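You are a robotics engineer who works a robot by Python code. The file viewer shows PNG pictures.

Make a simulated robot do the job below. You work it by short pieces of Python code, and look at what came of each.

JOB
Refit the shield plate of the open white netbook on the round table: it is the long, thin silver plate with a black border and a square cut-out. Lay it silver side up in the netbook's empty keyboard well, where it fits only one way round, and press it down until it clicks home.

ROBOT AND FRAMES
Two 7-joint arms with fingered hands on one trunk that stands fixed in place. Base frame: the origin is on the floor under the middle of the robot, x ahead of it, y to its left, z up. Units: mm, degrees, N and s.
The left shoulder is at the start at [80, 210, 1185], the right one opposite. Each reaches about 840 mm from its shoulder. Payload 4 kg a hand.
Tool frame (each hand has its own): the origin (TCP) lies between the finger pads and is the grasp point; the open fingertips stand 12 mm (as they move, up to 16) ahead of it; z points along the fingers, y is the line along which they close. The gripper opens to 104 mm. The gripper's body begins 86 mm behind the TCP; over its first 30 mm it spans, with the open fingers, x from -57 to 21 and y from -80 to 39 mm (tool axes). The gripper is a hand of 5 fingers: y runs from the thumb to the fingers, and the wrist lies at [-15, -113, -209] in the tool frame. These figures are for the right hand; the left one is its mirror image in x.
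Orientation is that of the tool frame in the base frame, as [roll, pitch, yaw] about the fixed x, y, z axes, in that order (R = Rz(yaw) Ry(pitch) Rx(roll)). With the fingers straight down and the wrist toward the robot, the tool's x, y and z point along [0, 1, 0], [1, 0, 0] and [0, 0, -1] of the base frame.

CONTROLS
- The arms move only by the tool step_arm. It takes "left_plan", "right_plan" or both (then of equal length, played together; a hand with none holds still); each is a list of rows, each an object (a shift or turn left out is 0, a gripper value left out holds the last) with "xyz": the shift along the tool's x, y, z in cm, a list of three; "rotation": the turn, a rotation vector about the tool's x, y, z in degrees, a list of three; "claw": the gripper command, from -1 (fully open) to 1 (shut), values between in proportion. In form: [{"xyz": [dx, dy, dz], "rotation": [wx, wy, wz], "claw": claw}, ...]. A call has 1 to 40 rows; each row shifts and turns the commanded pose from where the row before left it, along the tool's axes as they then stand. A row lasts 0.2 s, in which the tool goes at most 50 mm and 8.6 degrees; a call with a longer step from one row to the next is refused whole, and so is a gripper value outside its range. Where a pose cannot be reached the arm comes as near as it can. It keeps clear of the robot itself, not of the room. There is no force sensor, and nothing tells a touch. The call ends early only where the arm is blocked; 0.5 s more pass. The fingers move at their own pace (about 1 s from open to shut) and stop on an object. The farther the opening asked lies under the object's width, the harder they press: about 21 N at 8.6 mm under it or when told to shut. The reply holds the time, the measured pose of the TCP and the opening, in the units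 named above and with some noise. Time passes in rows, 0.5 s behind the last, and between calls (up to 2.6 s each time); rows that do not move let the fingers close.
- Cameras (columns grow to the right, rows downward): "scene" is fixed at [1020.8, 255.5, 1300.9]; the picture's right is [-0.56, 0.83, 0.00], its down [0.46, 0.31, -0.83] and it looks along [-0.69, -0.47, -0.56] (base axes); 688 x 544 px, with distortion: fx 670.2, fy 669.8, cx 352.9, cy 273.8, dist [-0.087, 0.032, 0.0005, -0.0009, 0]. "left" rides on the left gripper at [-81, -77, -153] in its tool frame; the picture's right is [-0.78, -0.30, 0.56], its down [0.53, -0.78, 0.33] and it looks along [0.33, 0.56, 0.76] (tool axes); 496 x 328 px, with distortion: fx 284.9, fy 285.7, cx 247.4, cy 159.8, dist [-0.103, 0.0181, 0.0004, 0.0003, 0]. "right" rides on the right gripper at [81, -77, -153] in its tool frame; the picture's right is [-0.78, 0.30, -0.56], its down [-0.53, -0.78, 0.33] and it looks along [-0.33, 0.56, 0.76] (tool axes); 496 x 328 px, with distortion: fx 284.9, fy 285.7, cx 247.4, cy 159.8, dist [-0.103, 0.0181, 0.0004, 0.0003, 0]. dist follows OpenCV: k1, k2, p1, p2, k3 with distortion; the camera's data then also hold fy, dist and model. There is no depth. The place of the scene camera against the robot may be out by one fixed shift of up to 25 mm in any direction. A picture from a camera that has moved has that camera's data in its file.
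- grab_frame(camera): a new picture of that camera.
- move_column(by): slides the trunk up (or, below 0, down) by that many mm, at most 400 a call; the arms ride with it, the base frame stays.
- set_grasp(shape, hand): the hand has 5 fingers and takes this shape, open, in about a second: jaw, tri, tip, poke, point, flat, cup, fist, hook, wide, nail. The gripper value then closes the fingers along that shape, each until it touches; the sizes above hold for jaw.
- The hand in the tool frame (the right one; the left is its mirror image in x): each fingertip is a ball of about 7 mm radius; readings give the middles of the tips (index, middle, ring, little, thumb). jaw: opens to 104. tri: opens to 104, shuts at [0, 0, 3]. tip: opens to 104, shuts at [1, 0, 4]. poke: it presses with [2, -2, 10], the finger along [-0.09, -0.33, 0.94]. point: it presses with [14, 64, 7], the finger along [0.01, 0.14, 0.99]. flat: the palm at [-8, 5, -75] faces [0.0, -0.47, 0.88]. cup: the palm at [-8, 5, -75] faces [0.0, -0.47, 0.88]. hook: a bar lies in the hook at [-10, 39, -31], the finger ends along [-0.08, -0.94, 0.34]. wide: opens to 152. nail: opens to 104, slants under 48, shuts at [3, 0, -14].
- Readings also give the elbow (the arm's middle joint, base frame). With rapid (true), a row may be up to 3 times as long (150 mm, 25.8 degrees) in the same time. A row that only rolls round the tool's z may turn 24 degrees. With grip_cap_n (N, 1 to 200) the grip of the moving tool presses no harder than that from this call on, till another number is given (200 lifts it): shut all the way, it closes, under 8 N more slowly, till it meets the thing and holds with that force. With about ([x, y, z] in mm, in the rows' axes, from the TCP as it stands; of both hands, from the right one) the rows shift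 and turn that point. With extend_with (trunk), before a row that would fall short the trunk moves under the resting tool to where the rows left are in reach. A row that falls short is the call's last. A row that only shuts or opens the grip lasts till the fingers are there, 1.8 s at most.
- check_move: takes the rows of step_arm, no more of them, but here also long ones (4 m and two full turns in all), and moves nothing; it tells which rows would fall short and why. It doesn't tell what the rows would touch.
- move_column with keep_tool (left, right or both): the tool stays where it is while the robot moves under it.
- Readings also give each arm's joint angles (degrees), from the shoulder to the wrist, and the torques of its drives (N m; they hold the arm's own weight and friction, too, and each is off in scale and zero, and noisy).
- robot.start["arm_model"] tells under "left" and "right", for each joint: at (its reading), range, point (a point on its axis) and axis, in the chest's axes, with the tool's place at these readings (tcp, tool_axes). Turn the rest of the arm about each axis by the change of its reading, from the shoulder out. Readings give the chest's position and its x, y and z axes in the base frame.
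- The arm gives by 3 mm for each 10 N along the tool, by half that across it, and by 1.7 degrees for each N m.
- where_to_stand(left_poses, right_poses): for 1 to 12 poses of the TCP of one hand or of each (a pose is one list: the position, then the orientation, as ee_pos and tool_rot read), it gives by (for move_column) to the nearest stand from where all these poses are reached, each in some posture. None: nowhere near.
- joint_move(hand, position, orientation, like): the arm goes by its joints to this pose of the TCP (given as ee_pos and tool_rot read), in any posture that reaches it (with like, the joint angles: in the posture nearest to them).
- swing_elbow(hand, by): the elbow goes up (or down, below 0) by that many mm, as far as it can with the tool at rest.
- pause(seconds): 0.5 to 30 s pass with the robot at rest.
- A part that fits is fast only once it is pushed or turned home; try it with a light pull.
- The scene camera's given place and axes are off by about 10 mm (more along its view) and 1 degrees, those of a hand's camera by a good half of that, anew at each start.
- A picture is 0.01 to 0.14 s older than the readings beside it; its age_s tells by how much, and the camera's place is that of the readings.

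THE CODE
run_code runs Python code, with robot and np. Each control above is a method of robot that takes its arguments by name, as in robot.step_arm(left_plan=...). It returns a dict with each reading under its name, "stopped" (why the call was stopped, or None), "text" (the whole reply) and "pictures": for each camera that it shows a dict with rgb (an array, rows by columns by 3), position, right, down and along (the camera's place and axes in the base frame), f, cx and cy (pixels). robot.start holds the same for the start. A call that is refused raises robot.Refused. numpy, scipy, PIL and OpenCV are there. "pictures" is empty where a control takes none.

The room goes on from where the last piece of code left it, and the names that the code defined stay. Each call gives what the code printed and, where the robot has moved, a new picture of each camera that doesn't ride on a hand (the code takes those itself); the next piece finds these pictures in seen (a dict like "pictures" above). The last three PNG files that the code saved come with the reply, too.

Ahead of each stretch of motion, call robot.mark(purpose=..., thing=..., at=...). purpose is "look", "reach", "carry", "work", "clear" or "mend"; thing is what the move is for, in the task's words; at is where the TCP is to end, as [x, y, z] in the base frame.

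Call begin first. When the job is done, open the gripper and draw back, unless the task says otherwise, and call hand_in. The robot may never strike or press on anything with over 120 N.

Request:
begin()

```text
The code runs in /workdir/runs/start0.
time_s: 0.0
left_ee_pos: [424.1, 55.1, 992.9]
left_tool_rot: [-179.9, -0.2, 89.9]
left_finger_gap: 103.7
left_shape: jaw
left_fingertips: [[-5.9, 58.2, 3.3], [10.6, 58.8, 3.4], [28.3, 60.5, 0.1], [43.5, 57.0, -18.7], [-0.4, -59.1, 2.1]]
left_joint angles: [-47.5, 35.7, 18.8, 119.3, -30.7, -114.9, 5.9]
left_joint torques: [0.06, 8.4, -1.09, 2.52, -0.05, 0.79, -0.03]
left_elbow: [182.8, 86.8, 930.9]
right_ee_pos: [332.8, -615.2, 948.9]
right_tool_rot: [-179.9, -0.1, 90.0]
right_finger_gap: 103.9
right_shape: jaw
right_fingertips: [[6.1, 58.5, 3.2], [-11.1, 59.3, 4.2], [-28.4, 58.4, -0.3], [-42.3, 57.2, -19.2], [0.1, -59.6, 1.9]]
right_joint angles: [82.8, 49.0, -17.7, 78.0, 49.1, -102.5, -48.0]
right_joint torques: [-0.65, 12.89, 0.93, 5.04, 0.68, 0.53, 0.07]
right_elbow: [99.3, -421.7, 975.6]
trunk travel left (down, up): [-560.0, 280.0]
chest position: [2.3, -3.4, 1185.1]
chest axes: [[1.0, 0.0, -0.0017], [0.0, 1.0, 0.0018], [0.0017, -0.0018, 1.0]]
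at 0 s; pictures: scene
```

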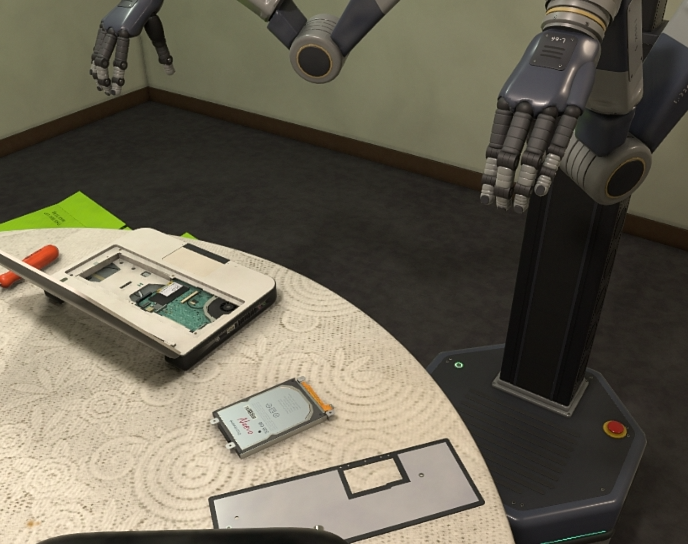

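```python
import numpy as np, cv2, json
from PIL import Image
print({k:(v if k not in('pictures','text') else '...') for k,v in robot.start.items()})
P={}
for c in ['scene','left','right']:
    r=robot.grab_frame(camera=c)
    p=r['pictures'][c]; P[c]=p
    print(c,{k:v for k,v in p.items() if k!='rgb'})
    im=Image.fromarray(p['rgb']); 
    im.resize((im.width*2,im.height*2),Image.LANCZOS).save(f'{c}0.png')
```

```text
{'stopped': None, 'text': '...', 'time_s': 0.0, 'left_ee_pos': [424.1, 55.1, 992.9], 'left_tool_rot': [-179.9, -0.2, 89.9], 'left_finger_gap': 103.7, 'left_shape': 'jaw', 'left_fingertips': [[-5.9, 58.2, 3.3], [10.6, 58.8, 3.4], [28.3, 60.5, 0.1], [43.5, 57.0, -18.7], [-0.4, -59.1, 2.1]], 'left_joint angles': [-47.5, 35.7, 18.8, 119.3, -30.7, -114.9, 5.9], 'left_joint torques': [0.06, 8.4, -1.09, 2.52, -0.05, 0.79, -0.03], 'left_elbow': [182.8, 86.8, 930.9], 'right_ee_pos': [332.8, -615.2, 948.9], 'right_tool_rot': [-179.9, -0.1, 90.0], 'right_finger_gap': 103.9, 'right_shape': 'jaw', 'right_fingertips': [[6.1, 58.5, 3.2], [-11.1, 59.3, 4.2], [-28.4, 58.4, -0.3], [-42.3, 57.2, -19.2], [0.1, -59.6, 1.9]], 'right_joint angles': [82.8, 49.0, -17.7, 78.0, 49.1, -102.5, -48.0], 'right_joint torques': [-0.65, 12.89, 0.93, 5.04, 0.68, 0.53, 0.07], 'right_elbow': [99.3, -421.7, 975.6], 'trunk travel left (down, up)': [-560.0, 280.0], 'chest position': [2.3, -3.4, 1185.1], 'chest axes': [[1.0, 0.0, -0.0017], [0.0, 1.0, 0.0018], [0.0017, -0.0018, 1.0]], 'pictures': '...', 'arm_model': {'left': {'at': [-47.48, 35.74, 18.83, 119.31, -30.74, -114.88, 5.9], 'range': [[-107.0, 107.0], [-66.0, 124.0], [-147.0, 147.0], [2.0, 147.0], [-164.0, 164.0], [-115.0, 115.0], [-172.0, 172.0]], 'point': [[77.9, 212.2, 69.9], [78.0, 212.1, -0.1], [113.6, 173.2, -73.1], [181.7, 89.4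, -254.3], [212.1, 91.6, -161.1], [307.0, 73.0, 18.5], [349.3, 72.9, -37.3]], 'axis': [[-0.0017, 0.0018, 1.0], [-0.7371, -0.6758, -0.0001], [-0.3961, 0.432, 0.8102], [-0.5209, -0.8324, 0.1891], [-0.4654, 0.0912, -0.8804], [-0.0819, -0.9948, -0.0597], [-0.6037, 0.0019, 0.7972]], 'slides': [False, False, False, False, False, False, False], 'tcp': [421.0, 57.5, -190.4], 'tool_axes': [[-0.0001, 1.0, -0.0024], [1.0, 0.0001, 0.0024], [0.0024, -0.0024, -1.0]]}, 'right': {'at': [82.84, 48.96, -17.75, 78.03, 49.05, -102.46, -47.98], 'range': [[-107.0, 107.0], [-66.0, 124.0], [-147.0, 147.0], [2.0, 147.0], [-164.0, 164.0], [-115.0, 115.0], [-172.0, 172.0]], 'point': [[77.9, -207.8, 70.6], [78.0, -207.9, 0.6], [86.5, -275.4, -58.4], [98.9, -421.1, -210.3], [136.2, -478.4, -140.0], [215.9, -626.1, -24.0], [258.1, -626.2, -79.8]], 'axis': [[0.0017, -0.0018, -1.0], [-0.9922, -0.1247, -0.0015], [0.0952, -0.7495, -0.6551], [-0.9204, -0.3169, 0.2289], [0.3907, -0.724, 0.5685], [-0.5923, -0.6704, -0.4468], [0.6037, -0.002, -0.7972]], 'slides': [False, False, False, False, False, False, False], 'tcp': [329.8, -611.6, -233.0], 'tool_axes': [[0.0001, 1.0, -0.0025], [1.0, -0.0001, 0.0024], [0.0024, -0.0025, -1.0]]}}}
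scene {'position': array([1020.8,  255.5, 1300.9]), 'right': array([-0.5609,  0.8279,  0.    ]), 'down': array([ 0.4621,  0.3131, -0.8297]), 'along': array([-0.6869, -0.4654, -0.5582]), 'f': 670.2, 'cx': 352.9, 'cy': 273.8, 'fy': 669.8, 'dist': array([-0.087 ,  0.032 ,  0.0005, -0.0009,  0.    ]), 'model': 'radial', 'age_s': 0.038}
left {'position': array([ 347.6,  -26.9, 1145.8]), 'right': array([-0.2972, -0.7766, -0.5556]), 'down': array([-0.7772,  0.5346, -0.3318]), 'along': array([ 0.5547,  0.3332, -0.7624]), 'f': 284.9, 'cx': 247.4, 'cy': 159.8, 'fy': 285.7, 'dist': array([-0.103 ,  0.0181,  0.0004,  0.0003,  0.    ]), 'model': 'radial', 'age_s': 0.051}
right {'position': array([ 256.5, -532.4, 1101.9]), 'right': array([ 0.2958, -0.7771,  0.5555]), 'down': array([-0.7769, -0.534 , -0.3335]), 'along': array([ 0.5558, -0.333 , -0.7617]), 'f': 284.9, 'cx': 247.4, 'cy': 159.8, 'fy': 285.7, 'dist': array([-0.103 ,  0.0181,  0.0004,  0.0003,  0.    ]), 'model': 'radial', 'age_s': 0.048}
at 0 s; pictures: scene0.png, left0.png, right0.png
```

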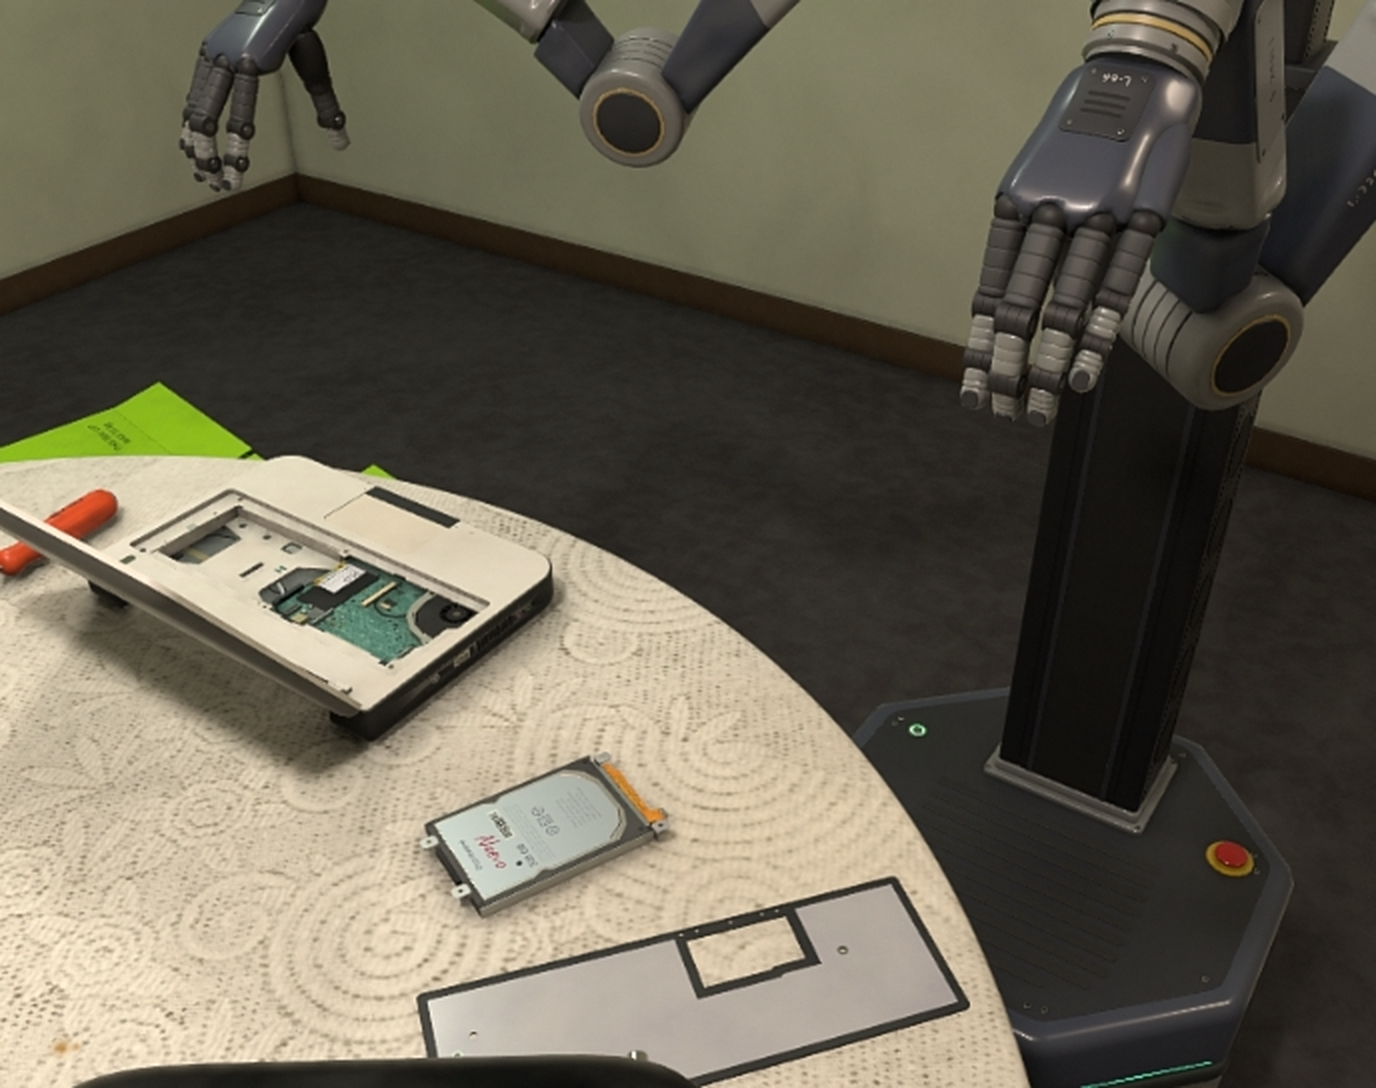

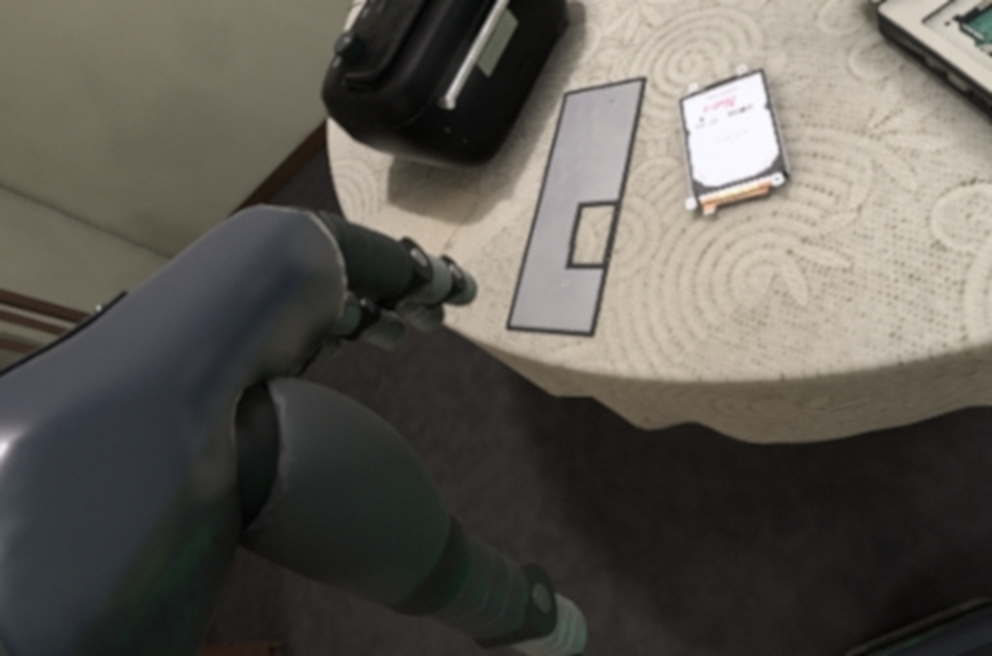

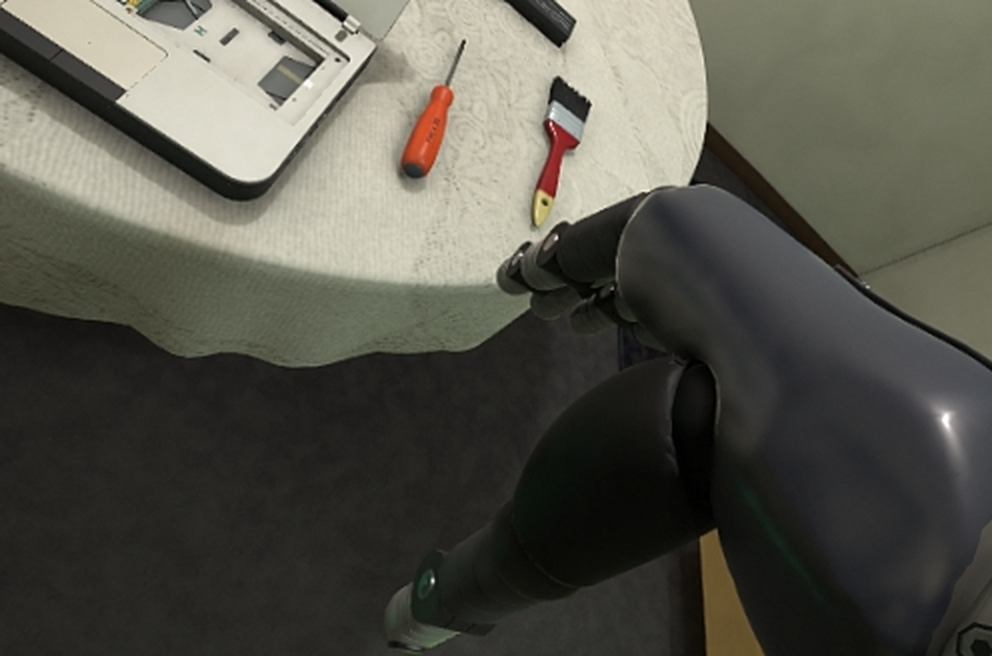

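```python
def avg(c,n=8):
    ims=[];ps=[]
    for i in range(n):
        p=robot.grab_frame(camera=c)['pictures'][c]; ims.append(p['rgb'].astype(float)); ps.append(p)
    q=dict(ps[-1]); q['rgb']=np.clip(np.mean(ims,0),0,255).round().astype(np.uint8)
    for k in ['position','right','down','along']:
        q[k]=np.mean([pp[k] for pp in ps],0)
    return q
def crop(p,x0,y0,x1,y1,s,name,grid=True,pts=None,gain=1.0):
    im=p['rgb'][y0:y1,x0:x1]
    if gain!=1: im=np.clip(255*(im/255.)**(1/gain),0,255).astype(np.uint8)
    im=cv2.resize(im,None,fx=s,fy=s,interpolation=cv2.INTER_CUBIC).copy()
    if grid:
        st=10 if (x1-x0)<200 else 20
        for x in range((x0//st+1)*st,x1,st):
            X=int((x-x0+.5)*s); cv2.line(im,(X,0),(X,8),(255,0,0),1); cv2.putText(im,str(x),(X-12,20),0,.35,(255,0,0),1)
        for y in range((y0//st+1)*st,y1,st):
            Y=int((y-y0+.5)*s); cv2.line(im,(0,Y),(8,Y),(255,0,0),1); cv2.putText(im,str(y),(10,Y+4),0,.35,(255,0,0),1)
    if pts is not None:
        for q in pts:
            cv2.circle(im,(int(round((q[0]-x0+.5)*s-.5)),int(round((q[1]-y0+.5)*s-.5))),3,(255,0,255),1)
    Image.fromarray(im).save(name)
S0=avg('scene');L0=avg('left');R0=avg('right')
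crop(S0,40,220,290,380,6,'a.png')
crop(S0,195,420,500,544,5,'b.png')
crop(R0,0,0,220,110,6,'c.png')
```

```text
at 0 s; pictures: a.png, b.png, c.png
```

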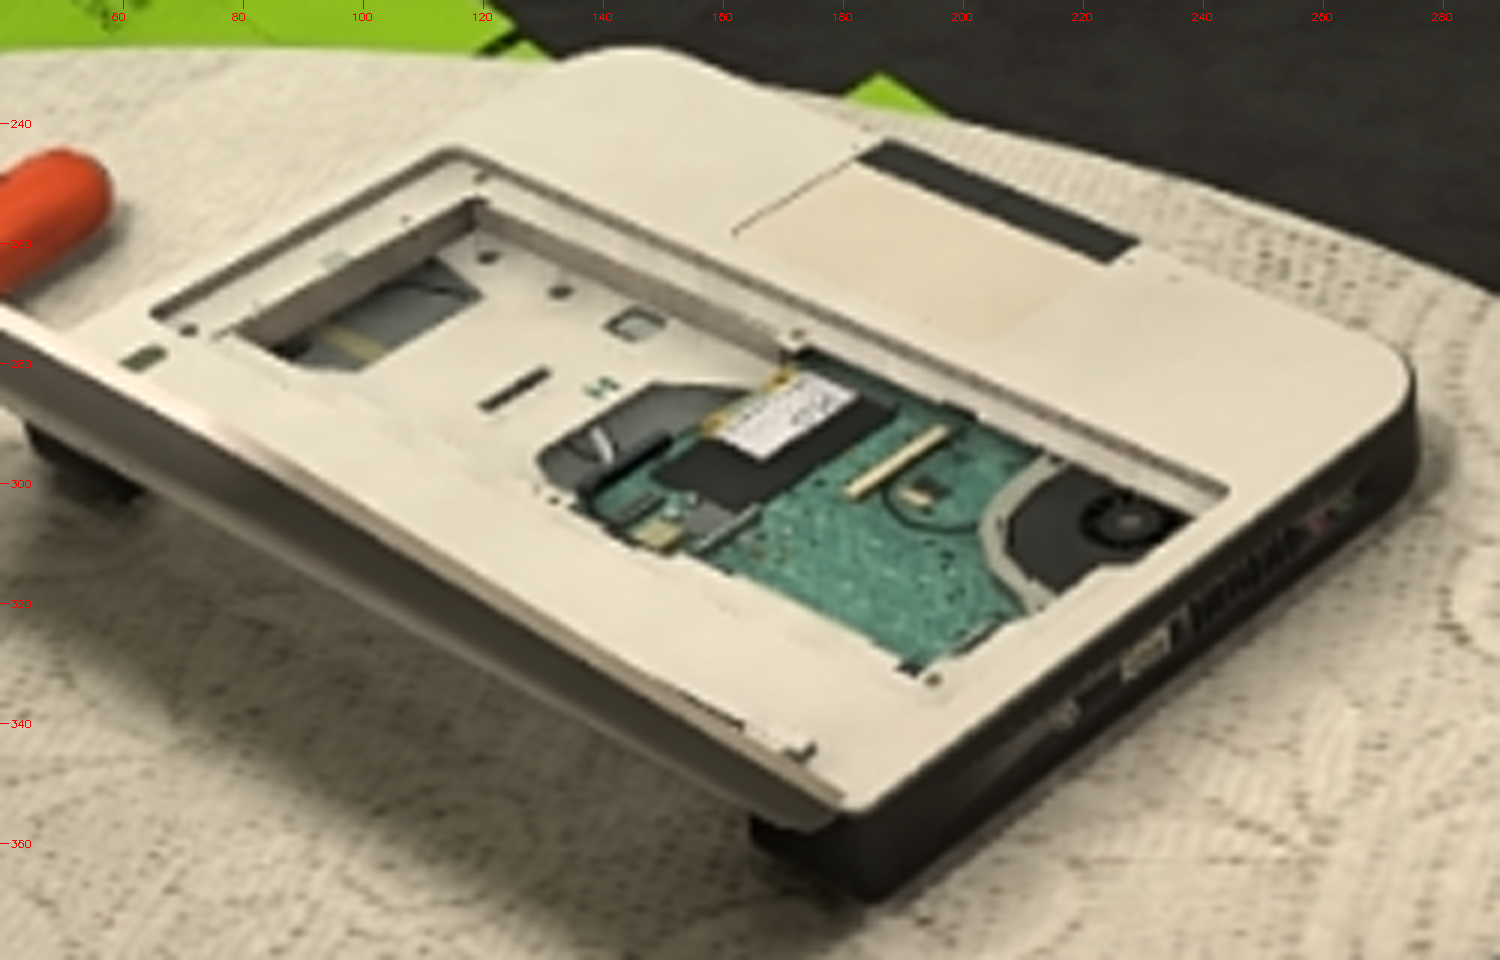

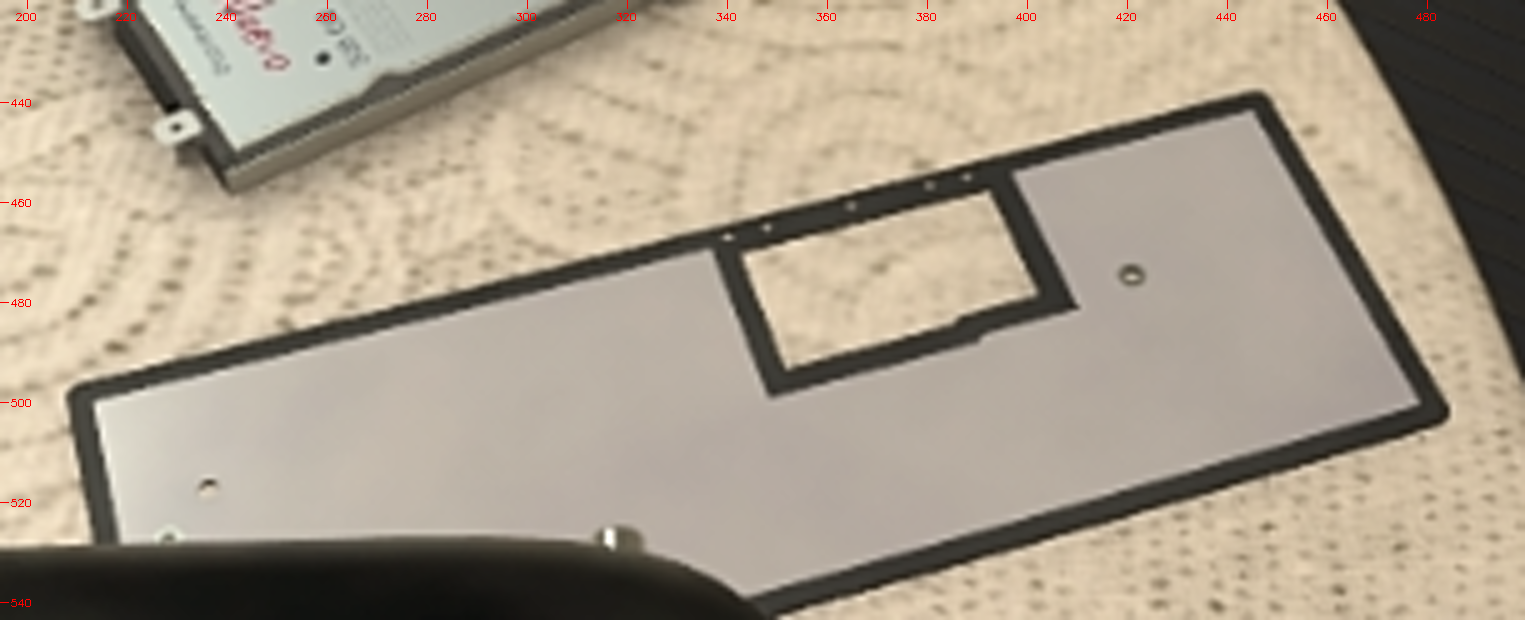

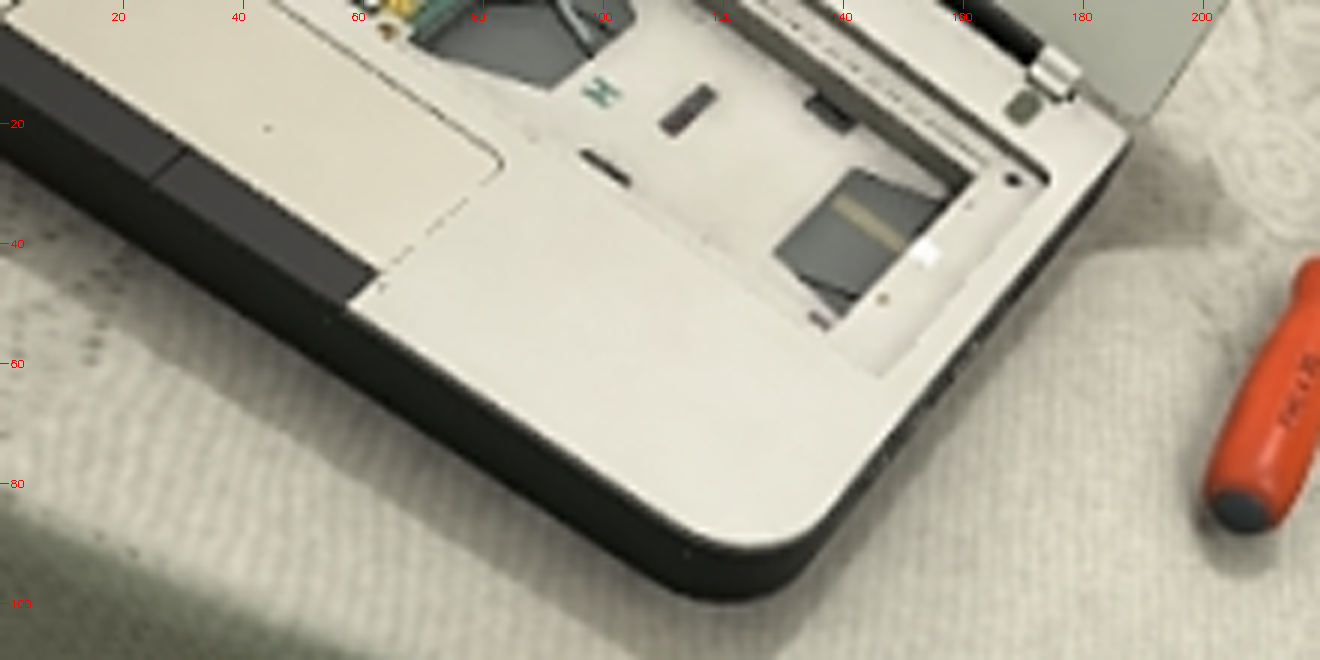

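```python
def K(p): return np.array([[p['f'],0,p['cx']],[0,p['fy'],p['cy']],[0,0,1.]])
def Rm(p):
    M=np.array([p['right'],p['down'],p['along']]).T
    u,s,vt=np.linalg.svd(M); return u@vt
def ray(p,uv):
    n=cv2.undistortPointsIter(np.array([[uv]],float),K(p),np.array(p['dist']),None,None,(3,50,1e-9))[0,0]
    d=Rm(p)@np.array([n[0],n[1],1.]); return np.array(p['position']),d/np.linalg.norm(d)
def proj(p,X):
    X=np.atleast_2d(np.array(X,float)); Xc=(X-p['position'])@Rm(p)
    return cv2.projectPoints(Xc,np.zeros(3),np.zeros(3),K(p),np.array(p['dist']))[0][:,0]
def onz(p,uv,z):
    o,d=ray(p,uv); return o+d*(z-o[2])/d[2]
def tri(obs):
    A=np.zeros((3,3));b=np.zeros(3);rs=[ray(p,uv) for p,uv in obs]
    for o,d in rs:
        M=np.eye(3)-np.outer(d,d);A+=M;b+=M@o
    X=np.linalg.solve(A,b)
    return X,[np.linalg.norm(np.cross(X-o,d)) for o,d in rs]
np.set_printoptions(precision=1,suppress=True,linewidth=150)
crop(L0,230,20,410,180,7,'a.png')
crop(L0,400,0,496,80,10,'b.png')
crop(S0,200,365,345,465,8,'c.png')
```

```text
at 0 s; pictures: a.png, b.png, c.png
```

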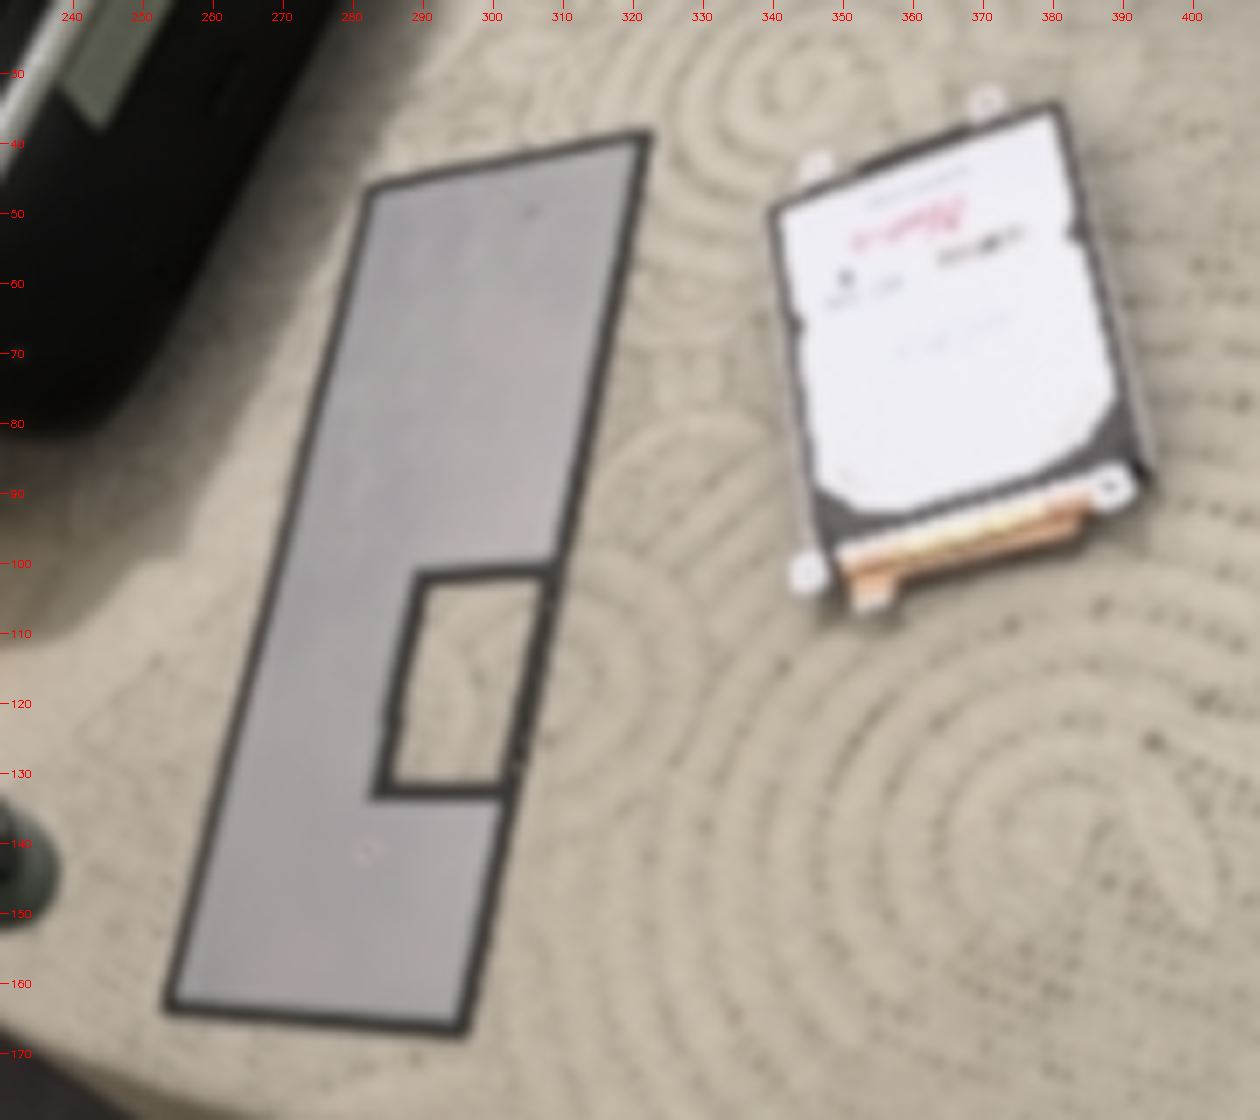

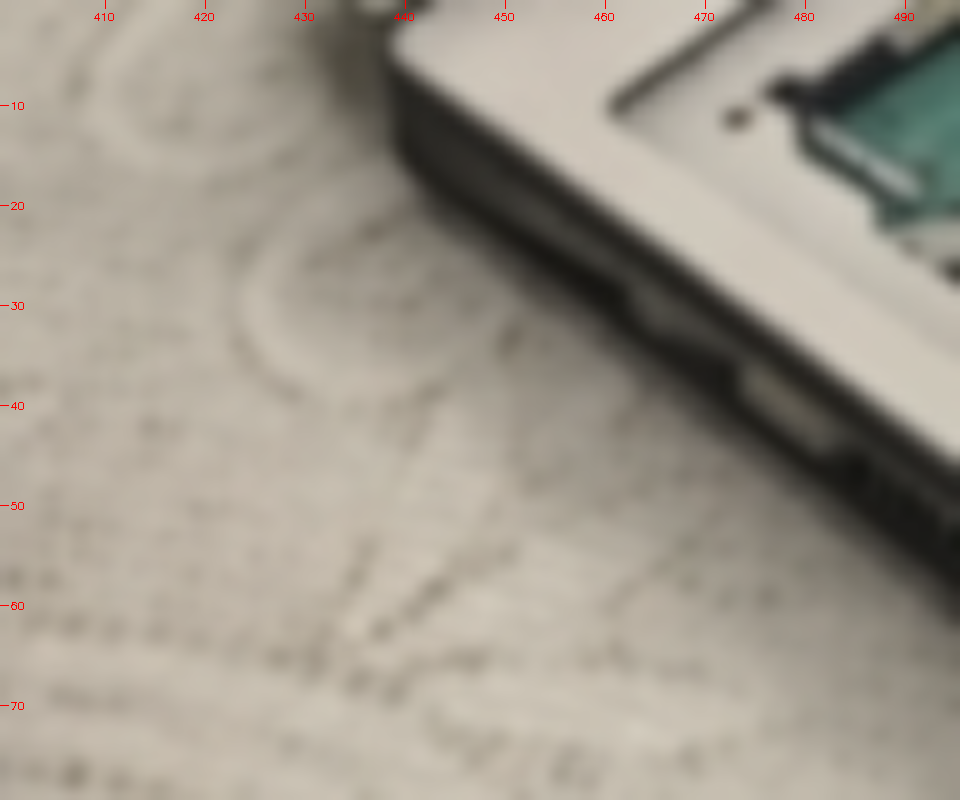

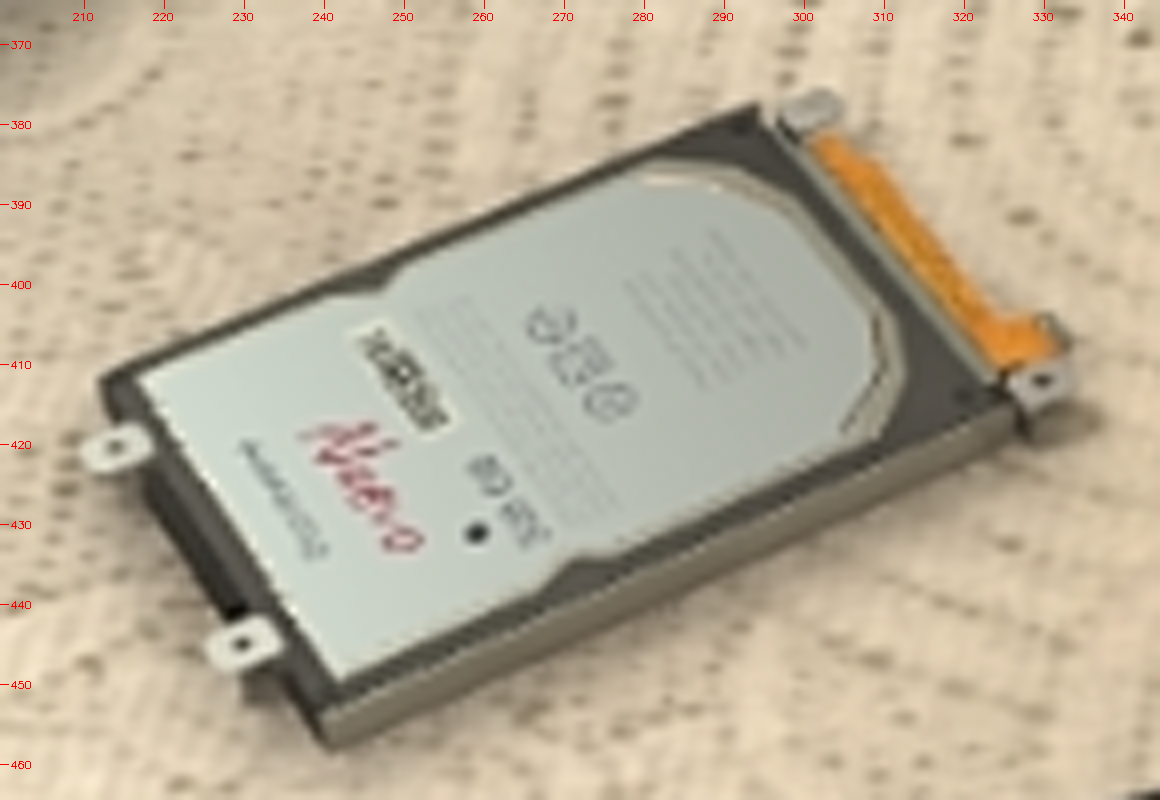

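```python
def cp(x0,y0,s,X,Y): return (x0+(X+.5)/s-.5,y0+(Y+.5)/s-.5)
sb=lambda X,Y:cp(195,420,5,X,Y); sa=lambda X,Y:cp(40,220,6,X,Y); rc=lambda X,Y:cp(0,0,6,X,Y)
la=lambda X,Y:cp(230,20,7,X,Y); lb=lambda X,Y:cp(400,0,10,X,Y); sc=lambda X,Y:cp(200,365,8,X,Y)
ob={'A':[(S0,sb(64,386)),(L0,la(654,127))],
'B':[(S0,sb(1266,87)),(L0,la(467,1039))],
'C':[(S0,sb(1455,417)),(L0,la(161,1016))],
'cut1':[(S0,sb(770,399)),(L0,la(414,569))],
'cut2':[(S0,sb(1080,308)),(L0,la(369,802))],
'hole':[(S0,sb(1131,275)),(L0,la(368,851))],
'hole2':[(S0,sb(208,486)),(L0,la(531,211))],
'hdd dot':[(S0,sc(477,533)),(L0,la(846,278))],
'hdd t1':[(S0,sc(115,447)),(L0,la(986,103))],
'hdd t2':[(S0,sc(242,643)),(L0,la(816,168))],
'hdd t3':[(S0,sc(1042,381)),(L0,la(807,574))],
'screwBL':[(S0,sa(934,680)),(L0,lb(737,119))],
'screwBR':[(S0,sa(189,330)),(R0,rc(1013,180))],
'screwR':[(S0,sa(405,219)),(R0,rc(883,299))],
'screwF':[(S0,sa(797,334)),(R0,rc(388,32))],
'H':[(S0,sa(601,388)),(R0,rc(601,93))],
'slot':[(S0,sa(515,390)),(R0,rc(689,110))],
'pwr':[(S0,sa(144,358)),(R0,rc(1023,107))],
'wellBR':[(S0,sa(148,315)),(R0,rc(1052,180))],
'wellFR':[(S0,sa(452,145)),(R0,rc(880,378))],
'pad1':[(S0,sa(733,235)),(R0,rc(506,163))],
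'btn1':[(S0,sa(889,139)),(R0,rc(347,304))],
'btn2':[(S0,sa(855,159)),(R0,rc(380,270))],
}
for k,v in ob.items():
    X,e=tri(v);print(k,X,np.round(e,1))
```

```text
A [758.1 -87.7 762. ] [4.6 4.6]
B [559.8  66.3 764.3] [1.5 1.5]
C [612.6 134.6 761.3] [0.8 0.8]
cut1 [682.5  24.6 761.8] [2.8 2.8]
cut2 [630.3  62.3 762. ] [1.9 1.9]
hole [618.   67.3 763. ] [2.2 2.2]
hole2 [759.5 -49.9 762.7] [3.7 3.7]
hdd dot [670.4 -96.4 771.1] [4.2 4.2]
hdd t1 [ 687.6 -144.4  772.8] [4.7 4.7]
hdd t2 [ 702.8 -107.7  772.2] [4.5 4.5]
hdd t3 [607.1 -50.5 773. ] [3.9 3.9]
screwBL [ 603.3 -254.2  785.2] [5.2 5.2]
screwBR [ 609.7 -480.3  789. ] [9.5 9.5]
screwR [ 550.1 -476.9  789.8] [9.3 9.3]
screwF [ 528.4 -366.6  788.9] [8.3 8.3]
H [ 560.1 -398.9  778.4] [8.9 8.9]
slot [ 572.2 -414.2  778.4] [9. 9.]
pwr [ 627.3 -471.1  794.6] [9.3 9.3]
wellBR [ 614.5 -487.8  792.7] [9.5 9.5]
wellFR [ 526.  -488.3  794.6] [9. 9.]
pad1 [ 513.4 -403.9  794. ] [7.7 7.7]
btn1 [ 462.  -405.2  794.8] [7.3 7.3]
btn2 [ 473.2 -404.6  794.8] [7.8 7.8]
at 0 s; pictures: none, as the robot has not moved
```

```python
def rect(p,o,ex,ey,W,H,s,name=None,grid=10,gain=1.0):
    # o: top-left corner in base; ex: right dir; ey: down dir
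    o=np.array(o,float);ex=np.array(ex,float);ey=np.array(ey,float)
    xs=(np.arange(int(W*s))+.5)/s; ys=(np.arange(int(H*s))+.5)/s
    X=o+xs[None,:,None]*ex+ys[:,None,None]*ey
    Xc=(X-p['position'])@Rm(p); x=Xc[...,0]/Xc[...,2]; y=Xc[...,1]/Xc[...,2]
    k1,k2,p1,p2,k3=p['dist']; r2=x*x+y*y; f=1+k1*r2+k2*r2*r2
    u=(x*f+2*p1*x*y+p2*(r2+2*x*x))*p['f']+p['cx']; v=(y*f+p1*(r2+2*y*y)+2*p2*x*y)*p['fy']+p['cy']
    u[(Xc[...,2]<0)|(r2>2)]=-10
    im=cv2.remap(p['rgb'],u.astype(np.float32),v.astype(np.float32),cv2.INTER_CUBIC)
    if gain!=1: im=np.clip(255*(im/255.)**(1/gain),0,255).astype(np.uint8)
    raw=im.copy()
    if grid:
        for a in range(0,int(W),grid):
            cv2.line(im,(int(a*s),0),(int(a*s),8),(255,0,0),1); cv2.putText(im,str(a),(int(a*s)-8,20),0,.35,(255,0,0),1)
        for a in range(0,int(H),grid):
            cv2.line(im,(0,int(a*s)),(8,int(a*s)),(255,0,0),1); cv2.putText(im,str(a),(10,int(a*s)+4),0,.35,(255,0,0),1)
    if name: Image.fromarray(im).save(name)
    return im
uh=np.array([.79,-.613,0]);vh=np.array([.613,.79,0]);B=np.array([559.8,66.3,762])
i1=rect(S0,B-20*uh+110*vh,uh,-vh,290,130,5)
i2=rect(L0,B-20*uh+110*vh,uh,-vh,290,130,5)
Image.fromarray(np.vstack([i1,i2])).save('a.png')
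i1=rect(S0,[640,-220,788],[0,-1,0],[-1,0,0],290,130,5)
i2=rect(R0,[640,-220,788],[0,-1,0],[-1,0,0],290,130,5)
Image.fromarray(np.vstack([i1,i2])).save('b.png')
rect(L0,[1000,400,762],[0,-1,0],[-1,0,0],700,550,2,'c.png',grid=50,gain=1.5);
```

```text
at 0 s; pictures: a.png, b.png, c.png
```

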